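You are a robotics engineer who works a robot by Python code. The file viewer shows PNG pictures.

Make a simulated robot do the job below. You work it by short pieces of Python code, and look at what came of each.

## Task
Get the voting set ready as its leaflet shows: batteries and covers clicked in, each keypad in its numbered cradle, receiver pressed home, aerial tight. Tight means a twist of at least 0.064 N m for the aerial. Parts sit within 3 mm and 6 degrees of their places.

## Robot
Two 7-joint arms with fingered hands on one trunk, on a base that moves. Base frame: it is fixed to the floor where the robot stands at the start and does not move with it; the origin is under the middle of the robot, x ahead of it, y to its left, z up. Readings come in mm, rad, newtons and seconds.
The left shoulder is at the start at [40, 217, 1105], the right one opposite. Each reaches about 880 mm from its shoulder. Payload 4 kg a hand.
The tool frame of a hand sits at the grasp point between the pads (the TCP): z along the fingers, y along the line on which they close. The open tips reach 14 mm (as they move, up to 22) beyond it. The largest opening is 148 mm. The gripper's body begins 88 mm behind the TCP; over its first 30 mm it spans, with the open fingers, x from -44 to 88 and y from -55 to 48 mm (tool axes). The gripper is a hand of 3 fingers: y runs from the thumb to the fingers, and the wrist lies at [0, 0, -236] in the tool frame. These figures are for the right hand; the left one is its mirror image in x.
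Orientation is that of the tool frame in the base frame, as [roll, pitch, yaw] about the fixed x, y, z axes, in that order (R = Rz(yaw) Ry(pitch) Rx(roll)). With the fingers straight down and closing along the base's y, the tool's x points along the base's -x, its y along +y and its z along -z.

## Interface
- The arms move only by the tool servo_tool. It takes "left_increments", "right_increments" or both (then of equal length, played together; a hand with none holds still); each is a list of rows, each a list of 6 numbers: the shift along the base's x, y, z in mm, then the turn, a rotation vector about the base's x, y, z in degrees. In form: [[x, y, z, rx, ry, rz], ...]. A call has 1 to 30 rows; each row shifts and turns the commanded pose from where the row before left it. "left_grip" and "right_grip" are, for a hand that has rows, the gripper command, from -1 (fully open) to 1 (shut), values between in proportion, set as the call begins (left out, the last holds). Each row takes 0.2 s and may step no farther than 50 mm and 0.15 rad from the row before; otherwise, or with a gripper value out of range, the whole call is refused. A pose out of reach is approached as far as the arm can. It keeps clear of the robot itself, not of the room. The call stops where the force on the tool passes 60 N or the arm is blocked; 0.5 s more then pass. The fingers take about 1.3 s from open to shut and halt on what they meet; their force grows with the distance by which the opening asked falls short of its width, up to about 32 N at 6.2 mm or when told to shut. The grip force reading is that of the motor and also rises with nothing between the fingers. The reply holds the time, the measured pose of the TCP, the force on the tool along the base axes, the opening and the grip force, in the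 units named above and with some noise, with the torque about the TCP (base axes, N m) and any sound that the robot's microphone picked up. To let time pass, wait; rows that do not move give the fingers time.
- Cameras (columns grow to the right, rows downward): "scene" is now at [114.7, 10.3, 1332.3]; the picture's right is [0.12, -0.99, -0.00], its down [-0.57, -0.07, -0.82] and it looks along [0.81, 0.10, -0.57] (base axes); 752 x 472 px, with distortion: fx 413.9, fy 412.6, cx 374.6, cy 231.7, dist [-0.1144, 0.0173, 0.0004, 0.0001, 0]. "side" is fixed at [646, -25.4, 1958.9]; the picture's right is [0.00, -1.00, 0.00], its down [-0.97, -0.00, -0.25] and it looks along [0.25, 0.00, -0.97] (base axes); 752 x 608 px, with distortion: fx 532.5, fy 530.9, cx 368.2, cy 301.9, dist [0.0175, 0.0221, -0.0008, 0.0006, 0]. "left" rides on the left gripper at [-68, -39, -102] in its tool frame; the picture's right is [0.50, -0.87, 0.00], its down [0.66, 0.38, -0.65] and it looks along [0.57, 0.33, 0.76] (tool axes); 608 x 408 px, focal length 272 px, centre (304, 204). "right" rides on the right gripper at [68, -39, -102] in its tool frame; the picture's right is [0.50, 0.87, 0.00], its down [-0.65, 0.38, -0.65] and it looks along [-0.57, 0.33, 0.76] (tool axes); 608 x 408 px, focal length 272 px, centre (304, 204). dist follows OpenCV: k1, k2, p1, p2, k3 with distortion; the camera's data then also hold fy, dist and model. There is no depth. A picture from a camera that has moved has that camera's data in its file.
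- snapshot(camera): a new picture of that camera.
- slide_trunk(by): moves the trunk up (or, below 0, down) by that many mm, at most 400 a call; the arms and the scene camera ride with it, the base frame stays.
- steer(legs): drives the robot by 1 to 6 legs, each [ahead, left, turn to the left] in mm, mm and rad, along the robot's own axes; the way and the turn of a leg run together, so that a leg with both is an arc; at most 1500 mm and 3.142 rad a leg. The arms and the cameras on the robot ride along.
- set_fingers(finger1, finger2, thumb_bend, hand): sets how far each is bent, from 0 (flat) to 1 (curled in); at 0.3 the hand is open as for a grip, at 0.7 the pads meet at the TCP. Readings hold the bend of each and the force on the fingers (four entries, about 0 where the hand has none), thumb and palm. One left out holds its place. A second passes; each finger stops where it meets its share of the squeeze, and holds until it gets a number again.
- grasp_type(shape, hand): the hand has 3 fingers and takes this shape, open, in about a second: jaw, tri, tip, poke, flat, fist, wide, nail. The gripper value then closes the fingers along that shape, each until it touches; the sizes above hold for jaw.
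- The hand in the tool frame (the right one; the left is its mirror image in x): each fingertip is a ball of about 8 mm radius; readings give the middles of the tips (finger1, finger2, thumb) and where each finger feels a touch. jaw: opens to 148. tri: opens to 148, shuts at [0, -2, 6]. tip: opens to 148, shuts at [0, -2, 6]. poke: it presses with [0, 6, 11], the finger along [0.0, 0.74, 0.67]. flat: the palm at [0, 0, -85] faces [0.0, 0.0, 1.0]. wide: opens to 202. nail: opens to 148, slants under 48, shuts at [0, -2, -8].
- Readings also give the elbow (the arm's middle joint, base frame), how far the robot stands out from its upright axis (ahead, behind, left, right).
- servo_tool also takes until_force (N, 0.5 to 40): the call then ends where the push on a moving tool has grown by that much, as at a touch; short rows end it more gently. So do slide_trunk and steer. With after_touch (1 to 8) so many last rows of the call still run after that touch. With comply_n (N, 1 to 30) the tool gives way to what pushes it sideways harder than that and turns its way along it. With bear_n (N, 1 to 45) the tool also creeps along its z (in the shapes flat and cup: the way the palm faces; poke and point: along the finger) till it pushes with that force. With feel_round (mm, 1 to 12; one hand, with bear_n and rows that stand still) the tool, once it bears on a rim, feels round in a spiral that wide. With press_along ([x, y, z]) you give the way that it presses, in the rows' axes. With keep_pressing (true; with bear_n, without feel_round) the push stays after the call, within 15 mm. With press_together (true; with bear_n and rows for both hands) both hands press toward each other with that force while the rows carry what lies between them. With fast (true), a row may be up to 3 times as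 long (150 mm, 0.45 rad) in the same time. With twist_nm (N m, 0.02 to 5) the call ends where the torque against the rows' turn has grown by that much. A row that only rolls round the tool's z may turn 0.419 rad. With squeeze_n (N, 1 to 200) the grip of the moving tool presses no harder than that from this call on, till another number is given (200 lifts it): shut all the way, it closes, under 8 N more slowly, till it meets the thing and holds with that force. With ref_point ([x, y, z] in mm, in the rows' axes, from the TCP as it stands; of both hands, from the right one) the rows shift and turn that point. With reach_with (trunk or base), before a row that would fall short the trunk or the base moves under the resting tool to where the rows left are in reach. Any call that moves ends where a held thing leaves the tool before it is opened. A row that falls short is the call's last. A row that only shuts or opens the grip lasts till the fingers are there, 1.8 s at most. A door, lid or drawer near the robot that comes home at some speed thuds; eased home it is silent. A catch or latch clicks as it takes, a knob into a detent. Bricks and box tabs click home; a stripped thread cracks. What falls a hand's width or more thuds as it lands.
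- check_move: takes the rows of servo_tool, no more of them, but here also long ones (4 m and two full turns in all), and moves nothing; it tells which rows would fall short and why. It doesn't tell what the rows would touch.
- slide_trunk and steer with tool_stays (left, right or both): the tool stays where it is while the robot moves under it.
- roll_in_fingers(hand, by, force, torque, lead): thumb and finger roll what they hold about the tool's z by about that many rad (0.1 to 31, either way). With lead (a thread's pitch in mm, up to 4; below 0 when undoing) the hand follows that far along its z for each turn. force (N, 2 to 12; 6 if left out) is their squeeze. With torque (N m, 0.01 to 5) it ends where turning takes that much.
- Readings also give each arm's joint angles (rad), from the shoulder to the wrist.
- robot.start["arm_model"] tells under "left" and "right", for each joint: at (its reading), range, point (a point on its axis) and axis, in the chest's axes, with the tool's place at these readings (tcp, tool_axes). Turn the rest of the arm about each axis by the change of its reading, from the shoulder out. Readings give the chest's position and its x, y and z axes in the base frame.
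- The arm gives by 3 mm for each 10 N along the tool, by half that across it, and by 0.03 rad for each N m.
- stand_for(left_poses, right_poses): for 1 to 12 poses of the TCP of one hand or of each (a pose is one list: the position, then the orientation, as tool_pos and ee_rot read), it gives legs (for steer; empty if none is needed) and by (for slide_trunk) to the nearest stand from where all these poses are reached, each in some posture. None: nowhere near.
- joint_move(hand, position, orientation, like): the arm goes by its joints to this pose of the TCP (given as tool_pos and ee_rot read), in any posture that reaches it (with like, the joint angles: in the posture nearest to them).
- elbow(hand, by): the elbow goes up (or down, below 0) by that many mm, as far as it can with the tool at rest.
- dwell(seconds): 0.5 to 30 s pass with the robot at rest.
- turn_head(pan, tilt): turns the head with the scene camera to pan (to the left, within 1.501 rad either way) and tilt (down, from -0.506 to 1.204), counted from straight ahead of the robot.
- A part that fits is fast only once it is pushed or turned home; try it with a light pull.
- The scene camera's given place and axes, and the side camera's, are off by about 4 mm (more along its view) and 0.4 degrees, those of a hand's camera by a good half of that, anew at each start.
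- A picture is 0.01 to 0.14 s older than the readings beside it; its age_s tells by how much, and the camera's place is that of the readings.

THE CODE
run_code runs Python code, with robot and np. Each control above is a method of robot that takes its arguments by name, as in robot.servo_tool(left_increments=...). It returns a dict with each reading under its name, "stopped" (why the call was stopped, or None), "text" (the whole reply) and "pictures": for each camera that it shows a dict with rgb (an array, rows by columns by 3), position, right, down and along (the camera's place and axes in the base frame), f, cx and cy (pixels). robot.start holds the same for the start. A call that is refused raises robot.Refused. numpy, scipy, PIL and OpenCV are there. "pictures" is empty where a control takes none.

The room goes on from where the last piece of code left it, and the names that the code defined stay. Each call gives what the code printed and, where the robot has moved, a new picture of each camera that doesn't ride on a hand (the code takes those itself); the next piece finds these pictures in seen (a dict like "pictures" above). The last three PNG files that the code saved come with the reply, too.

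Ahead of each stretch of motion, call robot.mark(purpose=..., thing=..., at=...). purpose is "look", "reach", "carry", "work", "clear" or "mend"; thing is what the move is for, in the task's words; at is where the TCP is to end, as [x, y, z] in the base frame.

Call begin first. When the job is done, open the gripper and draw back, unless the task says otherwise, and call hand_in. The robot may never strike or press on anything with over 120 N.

Request:
begin()

```text
The code runs in /workdir/runs/start0.
time: 0.0
left_tool_pos: [508.7, 173.6, 1125.1]
left_ee_rot: [3.141, -0.002, -3.141]
left_ft_force: [0.6, -0.2, -0.1]
left_ft_torque: [0.01, 0.0, 0.0]
left_width: 148.1
left_grasp_force: 0.0
left_shape: jaw
left_bend: [0.3, 0.3, 0.3]
left_finger forces: [0.1, 0.1, 0.1, 0.0, 0.0, 0.1]
left_fingertips: [[-70.9, 41.0, 6.1], [70.9, 40.7, 6.1], [0.0, -81.7, 6.3]]
left_joint angles: [2.175, 0.517, -1.74, 1.417, -1.871, 2.229, -1.456]
left_elbow: [317.3, 370.2, 1289.0]
right_tool_pos: [459.4, -248.0, 1072.6]
right_ee_rot: [3.14, -0.003, 3.141]
right_ft_force: [0.1, 0.0, 0.6]
right_ft_torque: [0.01, -0.02, 0.0]
right_width: 148.0
right_grasp_force: 0.1
right_shape: jaw
right_bend: [0.3, 0.3, 0.3]
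right_finger forces: [0.1, 0.0, 0.0, 0.0, 0.0, 0.0]
right_fingertips: [[71.3, 40.3, 5.5], [-71.6, 41.2, 5.5], [-0.4, -81.7, 6.3]]
right_joint angles: [1.97, 0.796, -1.478, 1.752, -2.129, 2.405, 1.682]
right_elbow: [292.5, -458.1, 1213.9]
trunk travel left (down, up): [-275.0, 231.0]
robot x, y, heading: [-3.2, 3.1, -0.004]
stands out: [603.0, 276.0, 444.0, 527.0]
chest position: [5.1, -0.7, 1105.0]
chest axes: [[1.0, 0.0, -0.0046], [0.0, 1.0, 0.0004], [0.0046, -0.0004, 1.0]]
head pan, tilt: [0.122, 0.602]
at 0 s; pictures: scene, side
```

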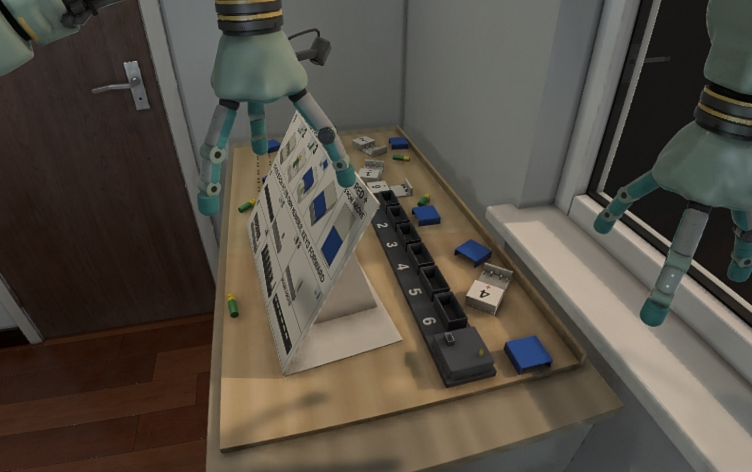

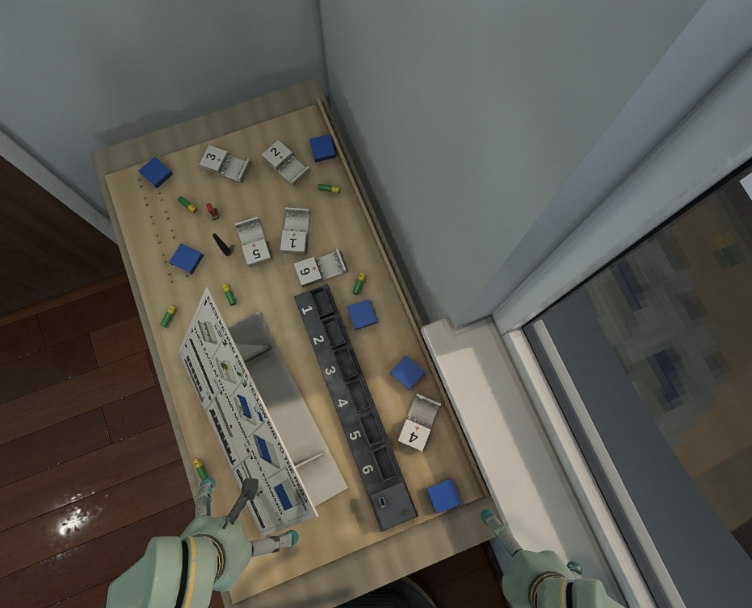

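```python
import numpy as np, cv2, json
from PIL import Image
print(robot.start.keys())
for k,v in robot.start['pictures'].items():
    print(k, {a:(b if a!='rgb' else b.shape) for a,b in v.items()})
print(robot.start['arm_model'])
def save(img,name,scale=1,crop=None):
    if crop: img=img[crop[1]:crop[3],crop[0]:crop[2]]
    im=Image.fromarray(img)
    if scale!=1: im=im.resize((int(im.width*scale),int(im.height*scale)),Image.LANCZOS)
    im.save(name)
P=robot.start['pictures']
save(P['side']['rgb'],'a.png',4,(90,110,400,350))
save(P['side']['rgb'],'b.png',4,(170,280,500,560))
save(P['scene']['rgb'],'c.png',4,(210,100,560,400))
```

```text
dict_keys(['stopped', 'text', 'time', 'left_tool_pos', 'left_ee_rot', 'left_ft_force', 'left_ft_torque', 'left_width', 'left_grasp_force', 'left_shape', 'left_bend', 'left_finger forces', 'left_fingertips', 'left_joint angles', 'left_elbow', 'right_tool_pos', 'right_ee_rot', 'right_ft_force', 'right_ft_torque', 'right_width', 'right_grasp_force', 'right_shape', 'right_bend', 'right_finger forces', 'right_fingertips', 'right_joint angles', 'right_elbow', 'trunk travel left (down, up)', 'robot x, y, heading', 'stands out', 'chest position', 'chest axes', 'head pan, tilt', 'pictures', 'arm_model'])
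scene {'position': array([ 114.7,   10.3, 1332.3]), 'right': array([ 0.1224, -0.9925, -0.001 ]), 'down': array([-0.5665, -0.0691, -0.8212]), 'along': array([ 0.8149,  0.1011, -0.5707]), 'f': 413.9, 'cx': 374.6, 'cy': 231.7, 'fy': 412.6, 'dist': array([-1.144e-01,  1.730e-02,  4.000e-04,  1.000e-04,  0.000e+00]), 'model': 'radial', 'age_s': 0.046, 'rgb': (472, 752, 3)}
right {'position': array([ 390.5, -287.3, 1174.6]), 'right': array([-4.996e-01,  8.662e-01,  3.000e-04]), 'down': array([0.6561, 0.3782, 0.6531]), 'along': array([ 0.5657,  0.3264, -0.7573]), 'f': 271.6, 'cx': 304.0, 'cy': 204.0, 'age_s': 0.024, 'rgb': (408, 608, 3)}
left {'position': array([ 576.5,  134.3, 1224.3]), 'right': array([-0.4982, -0.867 , -0.0013]), 'down': array([-0.6557,  0.3758,  0.6549]), 'along': array([-0.5673,  0.3272, -0.7558]), 'f': 271.6, 'cx': 304.0, 'cy': 204.0, 'age_s': 0.03, 'rgb': (408, 608, 3)}
side {'position': array([ 646. ,  -25.4, 1958.9]), 'right': array([ 0.0042, -1.    ,  0.    ]), 'down': array([-0.9676, -0.004 , -0.2524]), 'along': array([ 0.2524,  0.0011, -0.9676]), 'f': 532.5, 'cx': 368.2, 'cy': 301.9, 'fy': 530.9, 'dist': array([ 0.0175,  0.0221, -0.0008,  0.0006,  0.    ]), 'model': 'radial', 'age_s': 0.085, 'rgb': (608, 752, 3)}
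{'left': {'at': [2.17503, 0.51574, -1.74044, 1.41738, -1.87012, 2.22948, -1.45578], 'range': [[-1.15192, 2.96706], [-0.40143, 2.56563], [-2.56563, 2.56563], [0.03491, 2.51327], [-2.86234, 2.86234], [-2.86234, 2.86234], [-3.00197, 3.00197]], 'point': [[35.0, 146.9, 0.9], [35.0, 217.0, 0.9], [113.2, 271.1, 55.4], [310.5, 371.5, 186.7], [382.6, 321.5, 219.9], [495.7, 175.7, 260.3], [496.2, 175.6, 205.3]], 'axis': [[0.0, -1.0, 0.0004], [-0.5718, 0.0004, 0.8204], [-0.7136, -0.4934, -0.4972], [0.4953, 0.1465, -0.8563], [-0.5986, 0.7719, -0.2142], [0.095, 0.8605, 0.5005], [-0.0082, 0.0006, 1.0]], 'slides': [False, False, False, False, False, False, False], 'tcp': [497.7, 175.5, 24.7], 'tool_axes': [[-1.0, -0.0004, -0.0082], [-0.0004, 1.0, -0.0006], [0.0082, -0.0006, -1.0]]}, 'right': {'at': [1.96995, 0.79657, -1.4776, 1.75283, -2.1293, 2.40454, 1.68302], 'range': [[-1.15192, 2.96706], [-0.40143, 2.56563], [-2.56563, 2.56563], [0.03491, 2.51327], [-2.86234, 2.86234], [-2.86234, 2.86234], [-3.00197, 3.00197]], 'point': [[35.0, -145.9, 1.0], [35.0, -216.1, 1.1], [105.4, -294.4, 31.2], [288.4, -456.2, 112.5], [354.4, -401.2, 150.1], [447.3, -247.4, 208.5], [447.7, -247.4, 153.5]], 'axis': [[0.0, -1.0, 0.0004], [0.3929, -0.0004, -0.9196], [0.6429, -0.7149, 0.275], [-0.4523, -0.0646, 0.8895], [0.4915, 0.8141, 0.3091], [-0.0931, 0.8606, -0.5006], [0.0078, 0.0003, -1.0]], 'slides': [False, False, False, False, False, False, False], 'tcp': [449.1, -247.4, -27.2], 'tool_axes': [[-1.0, 0.0, -0.0078], [0.0, 1.0, 0.0003], [0.0078, 0.0003, -1.0]]}}
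at 0 s; pictures: a.png, b.png, c.png
```

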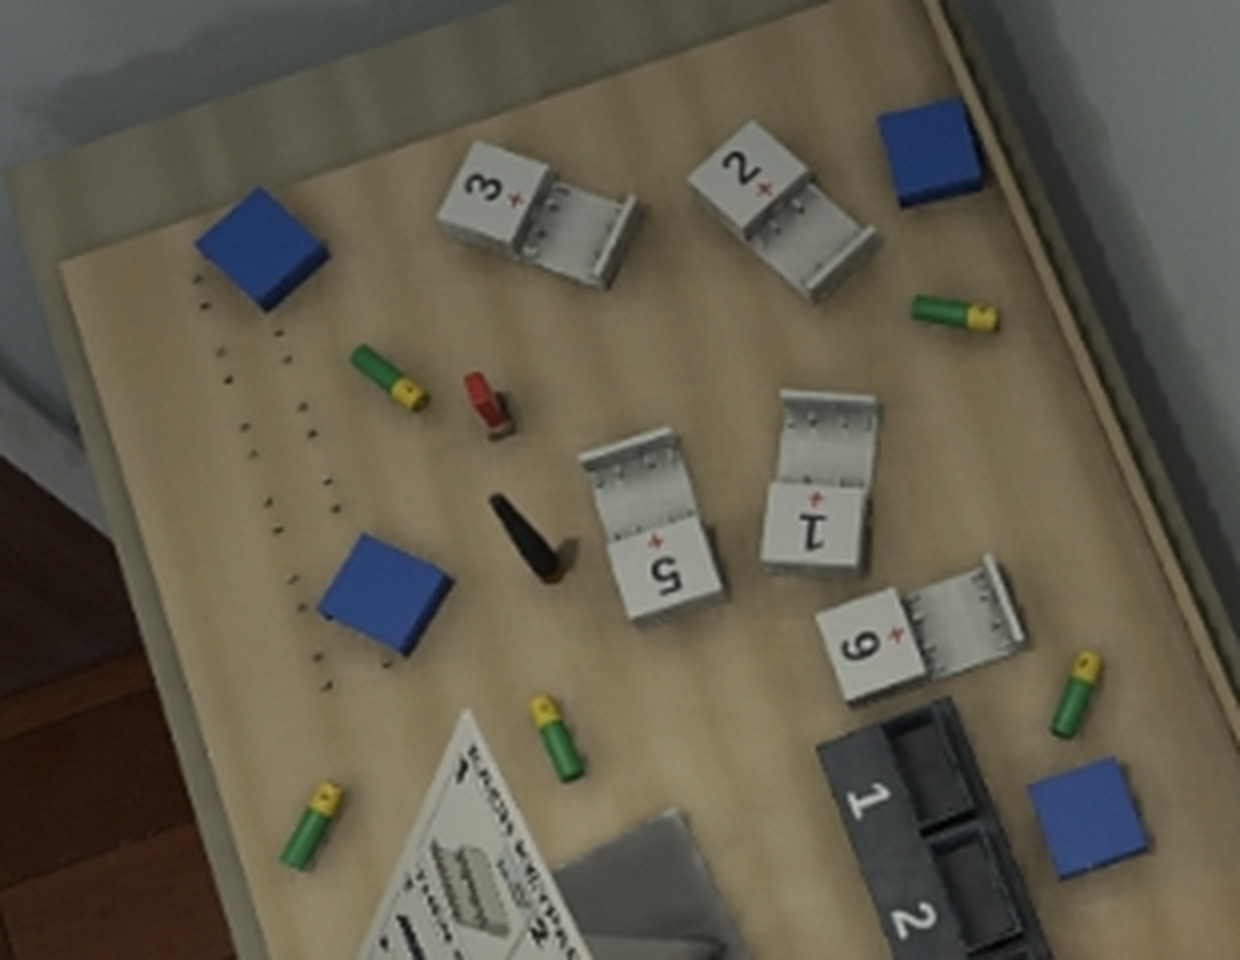

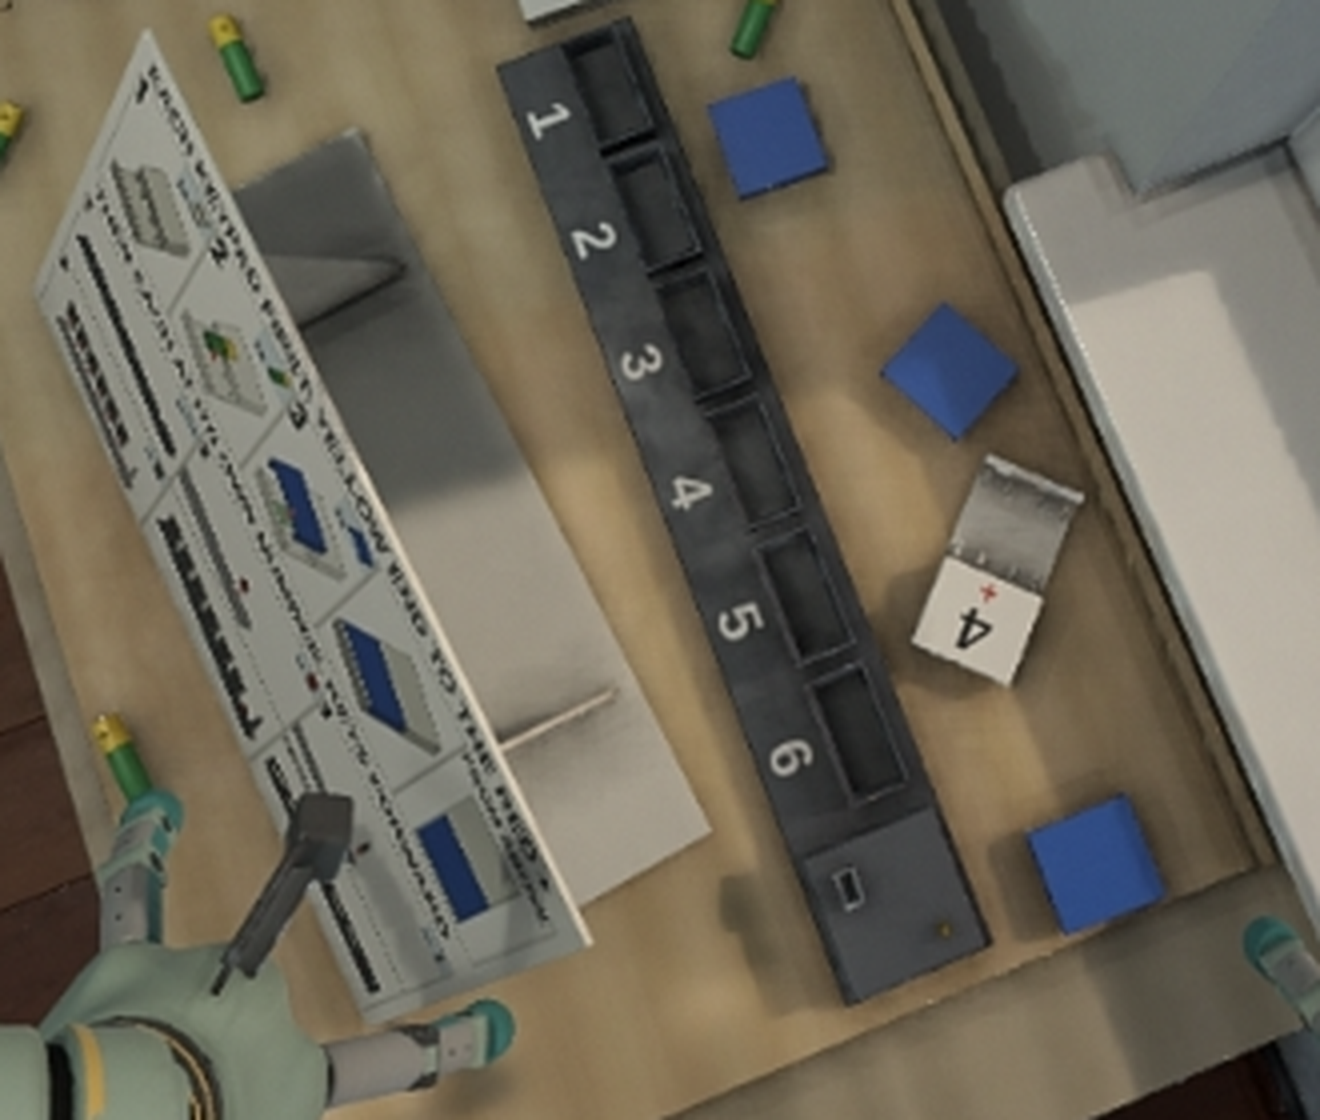

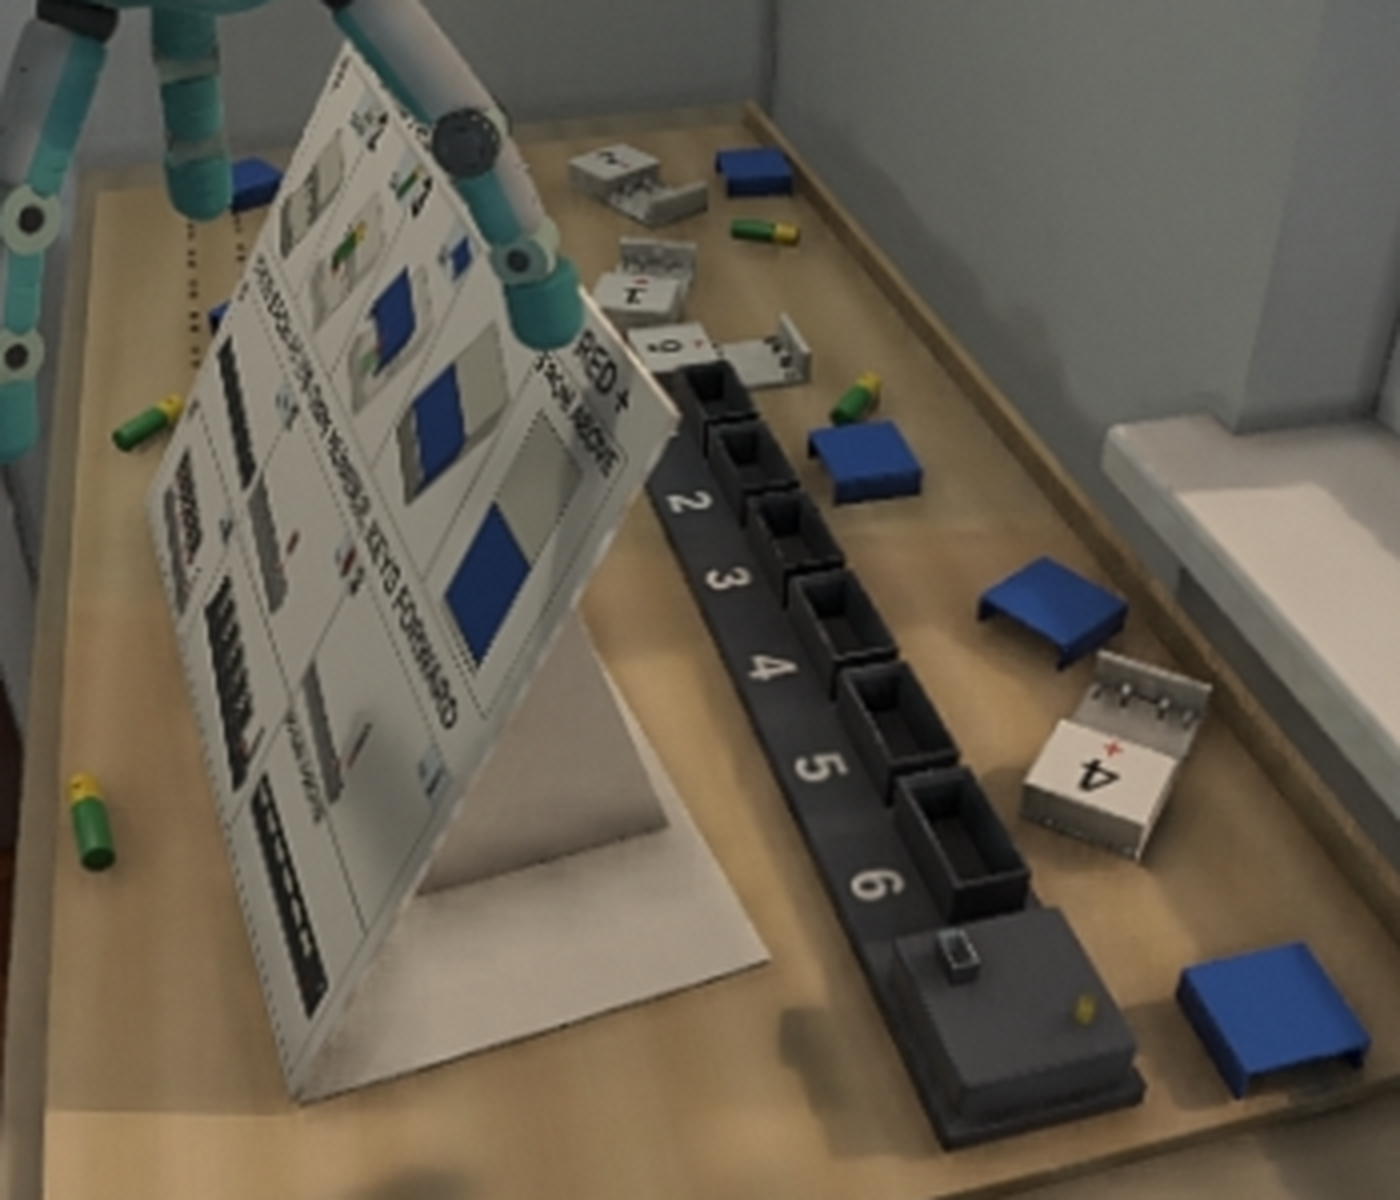

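```python
def camK(c):
    return np.array([[c['f'],0,c['cx']],[0,c.get('fy',c['f']),c['cy']],[0,0,1.]])
def camR(c):
    return np.array([c['right'],c['down'],c['along']],float)
def camD(c):
    return np.array(c.get('dist',np.zeros(5)),float)
def ray(c,uv):
    uv=np.array(uv,float).reshape(-1,1,2)
    n=cv2.undistortPointsIter(uv,camK(c),camD(c),None,None,(3,50,1e-9)).reshape(-1,2)
    d=np.c_[n,np.ones(len(n))]@camR(c)
    return d/np.linalg.norm(d,axis=1,keepdims=True)
def onz(c,uv,z):
    d=ray(c,uv); p=np.array(c['position'],float)
    t=(z-p[2])/d[:,2]
    r=p+d*t[:,None]
    return r[0] if np.ndim(uv)==1 else r
def proj(c,X):
    X1=np.array(X,float).reshape(-1,3)
    Y=(X1-np.array(c['position']))@camR(c).T
    uv,_=cv2.projectPoints(Y,np.zeros(3),np.zeros(3),camK(c),camD(c))
    uv=uv.reshape(-1,2)
    return uv[0] if np.ndim(X)==1 else uv
def tri(obs):
    A=np.zeros((3,3));b=np.zeros(3);L=[]
    for c,uv in obs:
        d=ray(c,uv)[0];p=np.array(c['position'],float)
        M=np.eye(3)-np.outer(d,d);A+=M;b+=M@p;L.append((M,p))
    X=np.linalg.solve(A,b)
    return X,[round(float(np.linalg.norm(M@(X-p))),1) for M,p in L]
np.set_printoptions(precision=2,suppress=True,linewidth=160)
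S=P['side'];C=P['scene']
def sb(x,y): return (170+x/4-0.5+0.125,280+y/4-0.5+0.125)
def sa(x,y): return (90+x/4-0.375,110+y/4-0.375)
def sc(x,y): return (210+x/4-0.375,100+y/4-0.375)
pts={'leafTL':(sb(148,30),sc(347,42)),'leafTR':(sb(591,943),sc(680,410)),'leafBL':(sb(37,293),sc(147,495)),'leafBR':(sb(368,1022),sc(298,1100)),
'leafbaseR':(sb(712,829),sc(770,960)),'stud':(sb(946,930),sc(1086,1005)),'6':(sb(790,757),sc(876,886)),'2':(sb(593,240),sc(690,502)),
'k4+':(sb(989,593),sc(1114,748)),'barcorner':(sb(848,1003),sc(945,1146)),'boardcornerFL':(sa(62,262),sc(97,192)),'bat':(sa(985,318),sc(788,235))}
for k,(a,b) in pts.items():
    print(k,tri([(S,a),(C,b)]))
save(P['left']['rgb'],'l.png',2);save(P['right']['rgb'],'r.png',2)
```

```text
leafTL (array([ 904.04,  262.26, 1064.67]), [4.4, 4.4])
leafTR (array([ 534.18,   54.35, 1081.67]), [2.0, 2.0])
leafBL (array([824.9 , 380.46, 833.25]), [2.3, 2.3])
leafBR (array([464.21, 185.95, 820.59]), [1.5, 1.5])
leafbaseR (array([554.83,  18.52, 817.83]), [2.5, 2.5])
stud (array([512.71, -96.81, 857.03]), [2.3, 2.3])
6 (array([590.39, -21.47, 827.75]), [1.9, 1.9])
2 (array([855.45,  84.67, 832.25]), [1.1, 1.1])
k4+ (array([ 671.62, -123.21,  841.04]), [1.4, 1.4])
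barcorner (array([474.05, -49.97, 819.72]), [2.6, 2.6])
boardcornerFL (array([1245.18,  592.08,  824.28]), [1.4, 1.4])
bat (array([1211.02,   52.62,  829.82]), [0.7, 0.7])
at 0 s; pictures: l.png, r.png
```

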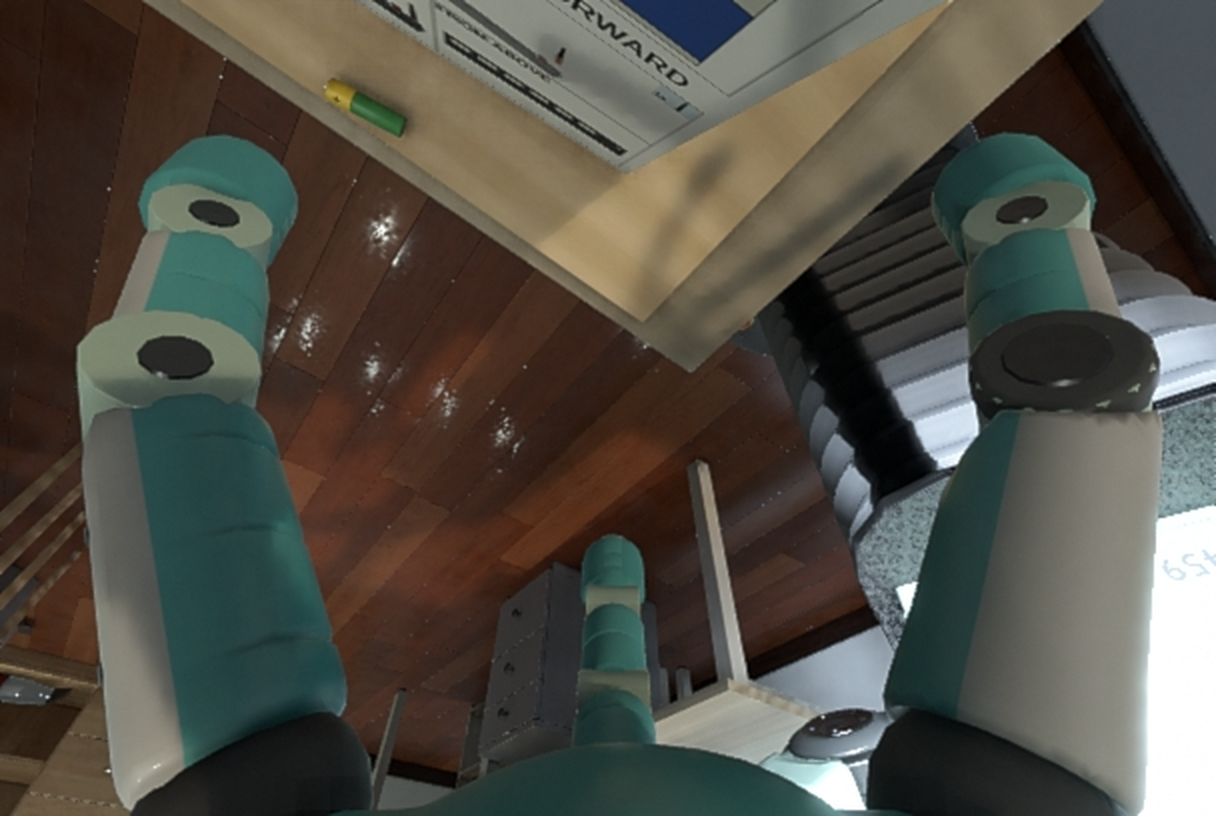

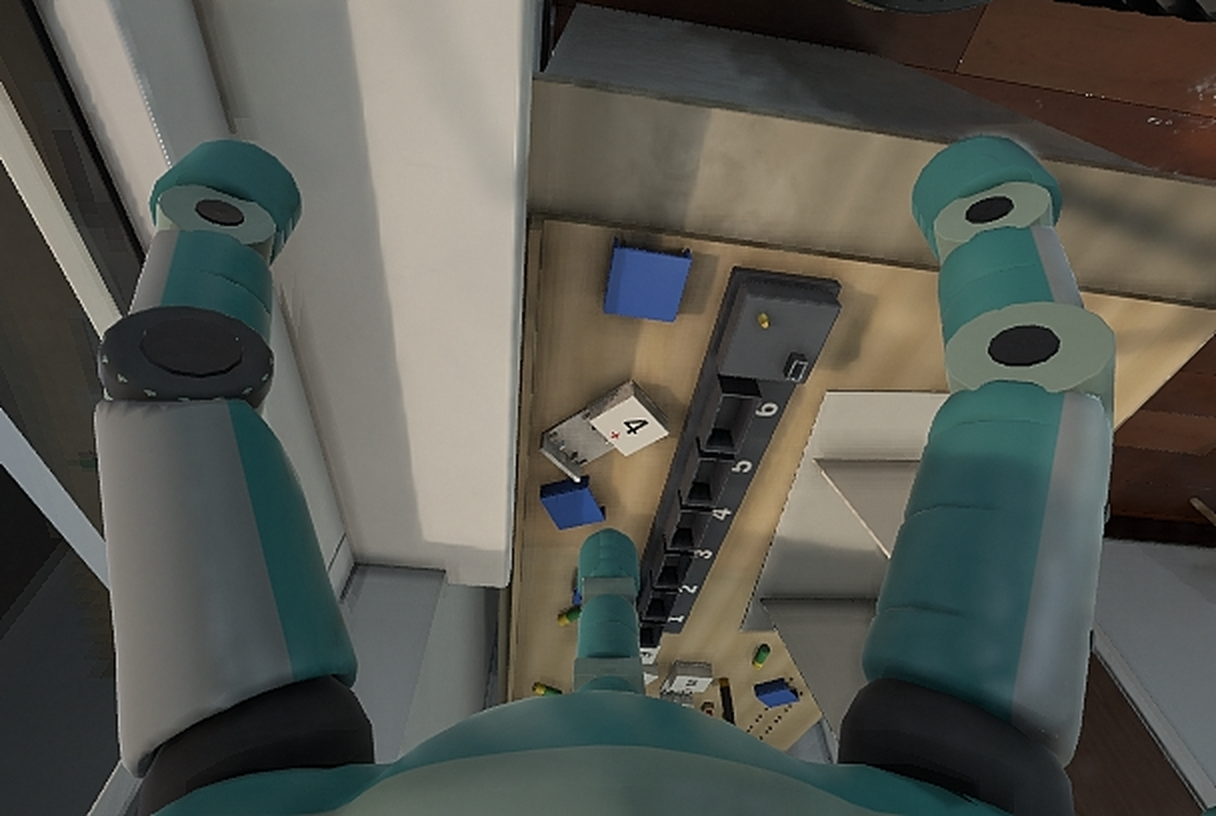

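```python
def snap(cam,n=1):
    acc=None
    for i in range(n):
        r=robot.snapshot(camera=cam)
        c=r['pictures'][cam]
        acc=c['rgb'].astype(np.float32) if acc is None else acc+c['rgb']
    c=dict(c); c['rgb']=np.clip(acc/n+0.5,0,255).astype(np.uint8); c['flt']=acc/n
    return c
def warp(c,O,U,V,nu,nv,interp=cv2.INTER_CUBIC):
    # image[r,col] = O + U*col + V*r
    O,U,V=map(lambda a:np.array(a,float),(O,U,V))
    cc,rr=np.meshgrid(np.arange(nu),np.arange(nv))
    X=O+cc[...,None]*U+rr[...,None]*V
    Y=(X.reshape(-1,3)-np.array(c['position']))@camR(c).T
    z=np.maximum(Y[:,2],1e-3)
    x=Y[:,0]/z;y=Y[:,1]/z;k=camD(c);r2=x*x+y*y
    rad=1+k[0]*r2+k[1]*r2*r2+k[4]*r2**3
    xd=x*rad+2*k[2]*x*y+k[3]*(r2+2*x*x);yd=y*rad+k[2]*(r2+2*y*y)+2*k[3]*x*y
    K=camK(c)
    mx=(K[0,0]*xd+K[0,2]).reshape(nv,nu).astype(np.float32);my=(K[1,1]*yd+K[1,2]).reshape(nv,nu).astype(np.float32)
    mx[(Y[:,2]<=1).reshape(nv,nu)]=-100
    return cv2.remap(c['rgb'],mx,my,interp)
S0=snap('side',6);C0=snap('scene',6)
print(robot.snapshot(camera='side')['time'])
TL=np.array([904,262,1070.]);TR=np.array([534,54,1080.]);BL=np.array([827,384,825.]);BR=np.array([464,186,820.])
def quadwarp(c,q,W=1400,H=1000):
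    dst=np.float32([[0,0],[W,0],[W,H],[0,H]])+20
    K=camK(c);und=cv2.undistort(c['rgb'],K,camD(c))
    qq=cv2.undistortPoints(np.float32(q).reshape(-1,1,2),K,camD(c),P=K).reshape(-1,2)
    Hm=cv2.getPerspectiveTransform(np.float32(qq),dst)
    return cv2.warpPerspective(und,Hm,(W+40,H+40),flags=cv2.INTER_CUBIC)
save(quadwarp(S0,[sb(148,30),sb(591,943),sb(368,1022),sb(37,293)]),'a.png')
save(quadwarp(C0,[sc(347,42),sc(680,410),sc(298,1100),sc(147,495)]),'b.png')
m=warp(S0,[1500,900,820],[0,-1.25,0],[-1.25,0,0],1200,1000)
for x in range(300,1501,100):
    cv2.line(m,(0,int((1500-x)/1.25)),(1200,int((1500-x)/1.25)),(255,255,0),1);cv2.putText(m,str(x),(2,int((1500-x)/1.25)-2),0,0.5,(255,255,255),1)
for y in range(-600,901,100):
    cv2.line(m,(int((900-y)/1.25),0),(int((900-y)/1.25),1000),(255,255,0),1);cv2.putText(m,str(y),(int((900-y)/1.25)+2,14),0,0.5,(255,255,255),1)
save(m,'c.png')
```

```text
Traceback (most recent call last):
  File "code3", line 25, in <module>
    print(robot.snapshot(camera='side')['time'])
          ~~~~~~~~~~~~~~~~~~~~~~~~~~~~~^^^^^^^^
KeyError: 'time'
at 0 s; pictures: none, as the robot has not moved
```

```python
def quadwarp(c,q,W=1400,H=1000):
    dst=np.float32([[0,0],[W,0],[W,H],[0,H]])+20
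    K=camK(c);und=cv2.undistort(c['rgb'],K,camD(c))
    qq=cv2.undistortPoints(np.float32(q).reshape(-1,1,2),K,camD(c),P=K).reshape(-1,2)
    Hm=cv2.getPerspectiveTransform(np.float32(qq),dst)
    return cv2.warpPerspective(und,Hm,(W+40,H+40),flags=cv2.INTER_CUBIC)
save(quadwarp(S0,[sb(148,30),sb(591,943),sb(368,1022),sb(37,293)]),'a.png')
save(quadwarp(C0,[sc(347,42),sc(680,410),sc(298,1100),sc(147,495)]),'b.png')
m=warp(S0,[1500,900,820],[0,-1.25,0],[-1.25,0,0],1200,1000)
for x in range(300,1501,100):
    cv2.line(m,(0,int((1500-x)/1.25)),(1200,int((1500-x)/1.25)),(255,255,0),1);cv2.putText(m,str(x),(2,int((1500-x)/1.25)-2),0,0.5,(255,255,255),1)
for y in range(-600,901,100):
    cv2.line(m,(int((900-y)/1.25),0),(int((900-y)/1.25),1000),(255,255,0),1);cv2.putText(m,str(y),(int((900-y)/1.25)+2,14),0,0.5,(255,255,255),1)
save(m,'c.png')
```

```text
at 0 s; pictures: a.png, b.png, c.png
```

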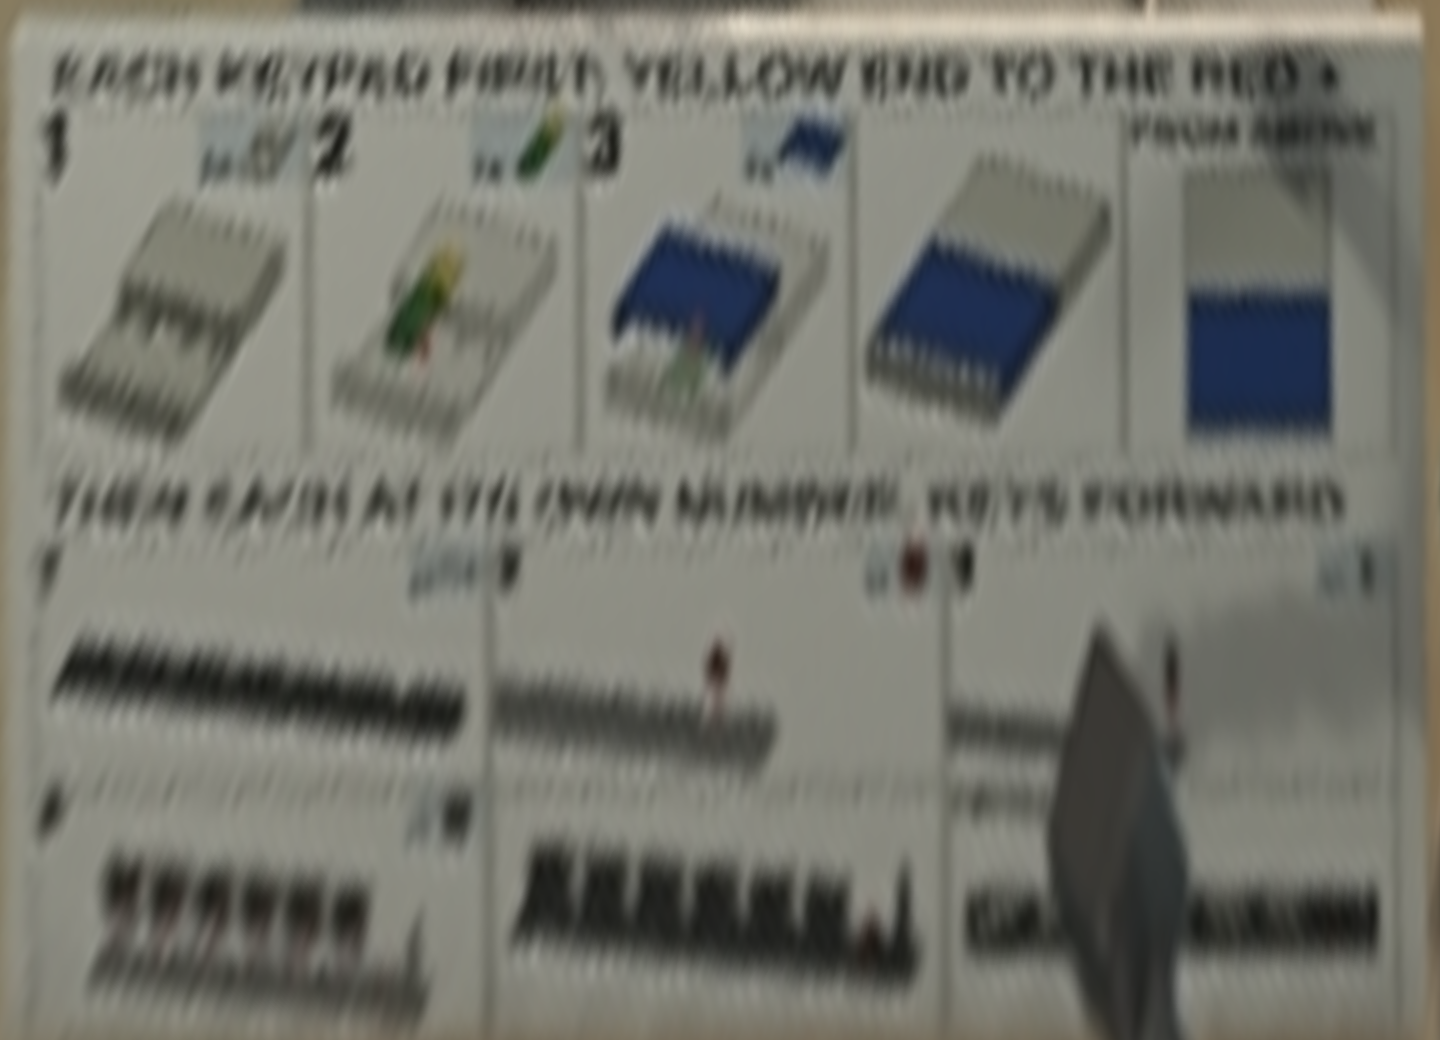

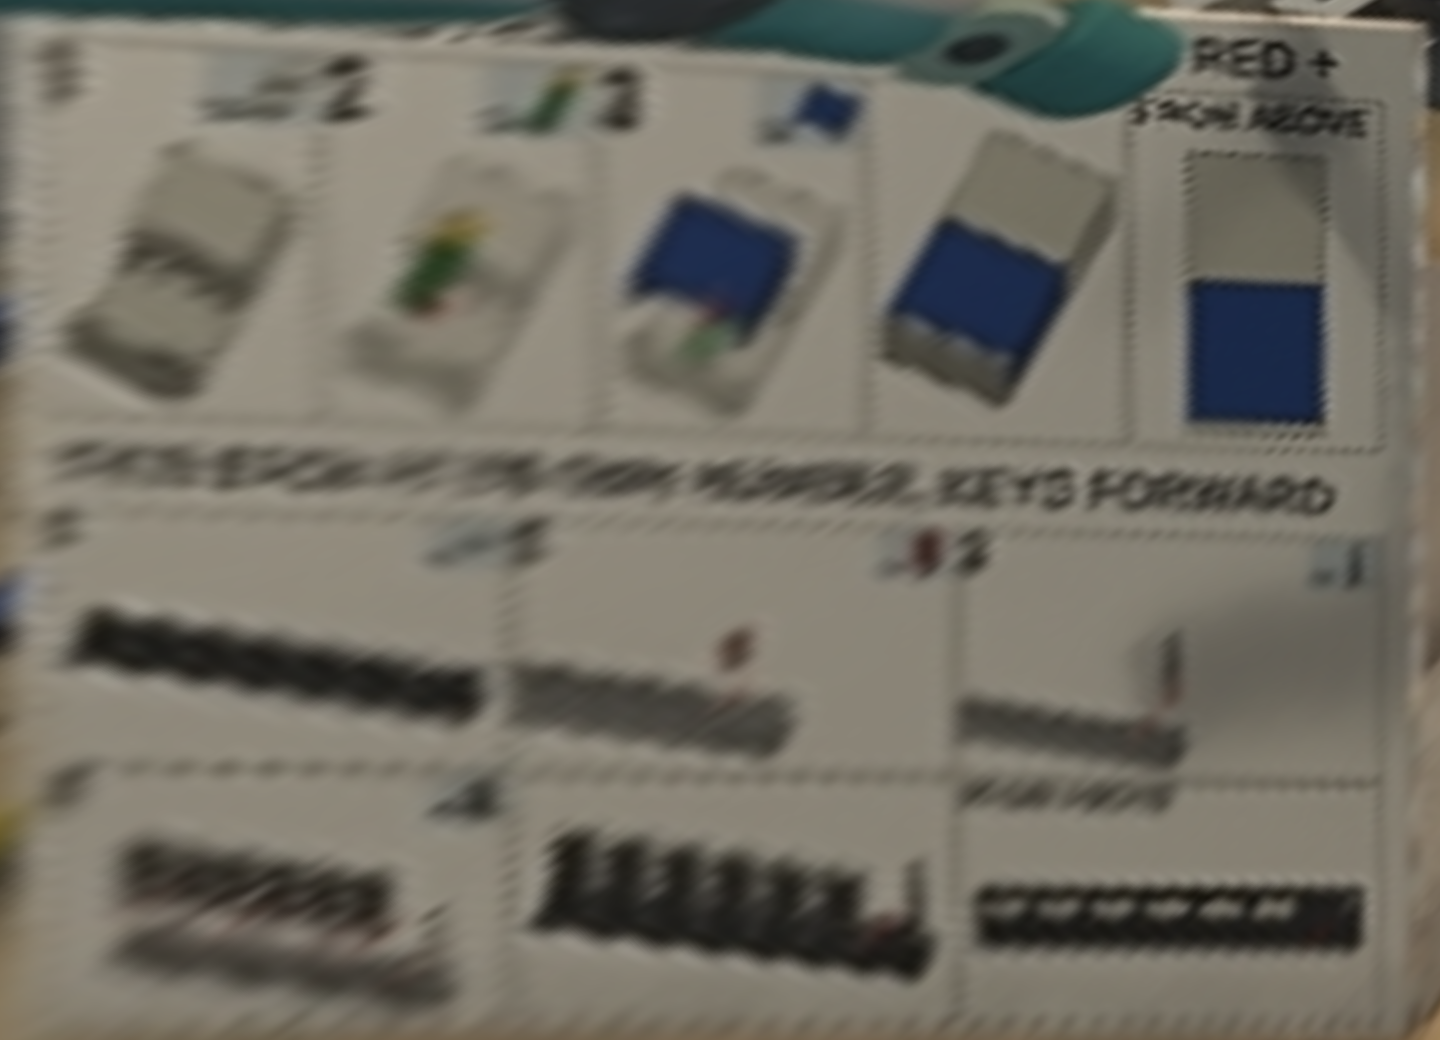

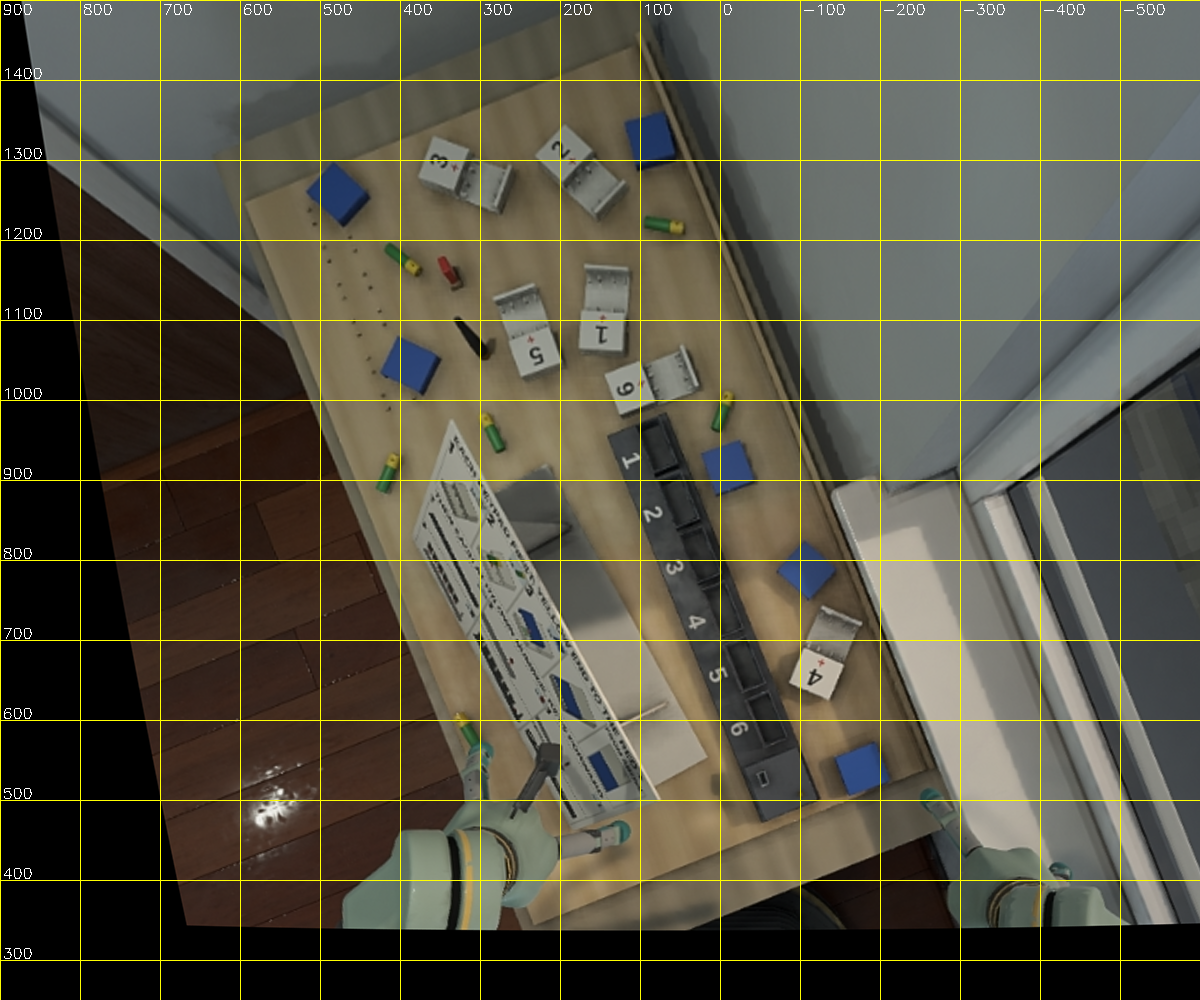

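```python
L0=snap('left',4);R0=snap('right',4)
def grid(m,x1,y1,s,step):
    H,W=m.shape[:2]
    for x in range(int(np.ceil((x1-H*s)/step))*step,int(x1)+1,step):
        r=int((x1-x)/s);cv2.line(m,(0,r),(W,r),(255,255,0),1);cv2.putText(m,str(x),(2,r-2),0,0.45,(255,255,255),1)
    for y in range(int(np.ceil((y1-W*s)/step))*step,int(y1)+1,step):
        c=int((y1-y)/s);cv2.line(m,(c,0),(c,H),(255,255,0),1);cv2.putText(m,str(y),(c+2,14),0,0.45,(255,255,255),1)
    return m
ms=[warp(c,[2000,2200,0],[0,-4,0],[-4,0,0],750,850) for c in (S0,L0)]
ms=[grid((255*(m/255.)**0.6).astype(np.uint8),2000,2200,4,250) for m in ms]
save(np.hstack(ms),'a.png')
ms=[warp(c,[2000,2200,0],[0,-4,0],[-4,0,0],750,850) for c in (C0,R0)]
ms=[grid((255*(m/255.)**0.6).astype(np.uint8),2000,2200,4,250) for m in ms]
save(np.hstack(ms),'b.png')
save(np.hstack([cv2.resize(R0['rgb'][110:280,255:425],(850,850),interpolation=cv2.INTER_CUBIC),cv2.resize(C0['rgb'][230:400,410:580],(850,850),interpolation=cv2.INTER_CUBIC)]),'c.png')
```

```text
at 0 s; pictures: a.png, b.png, c.png
```

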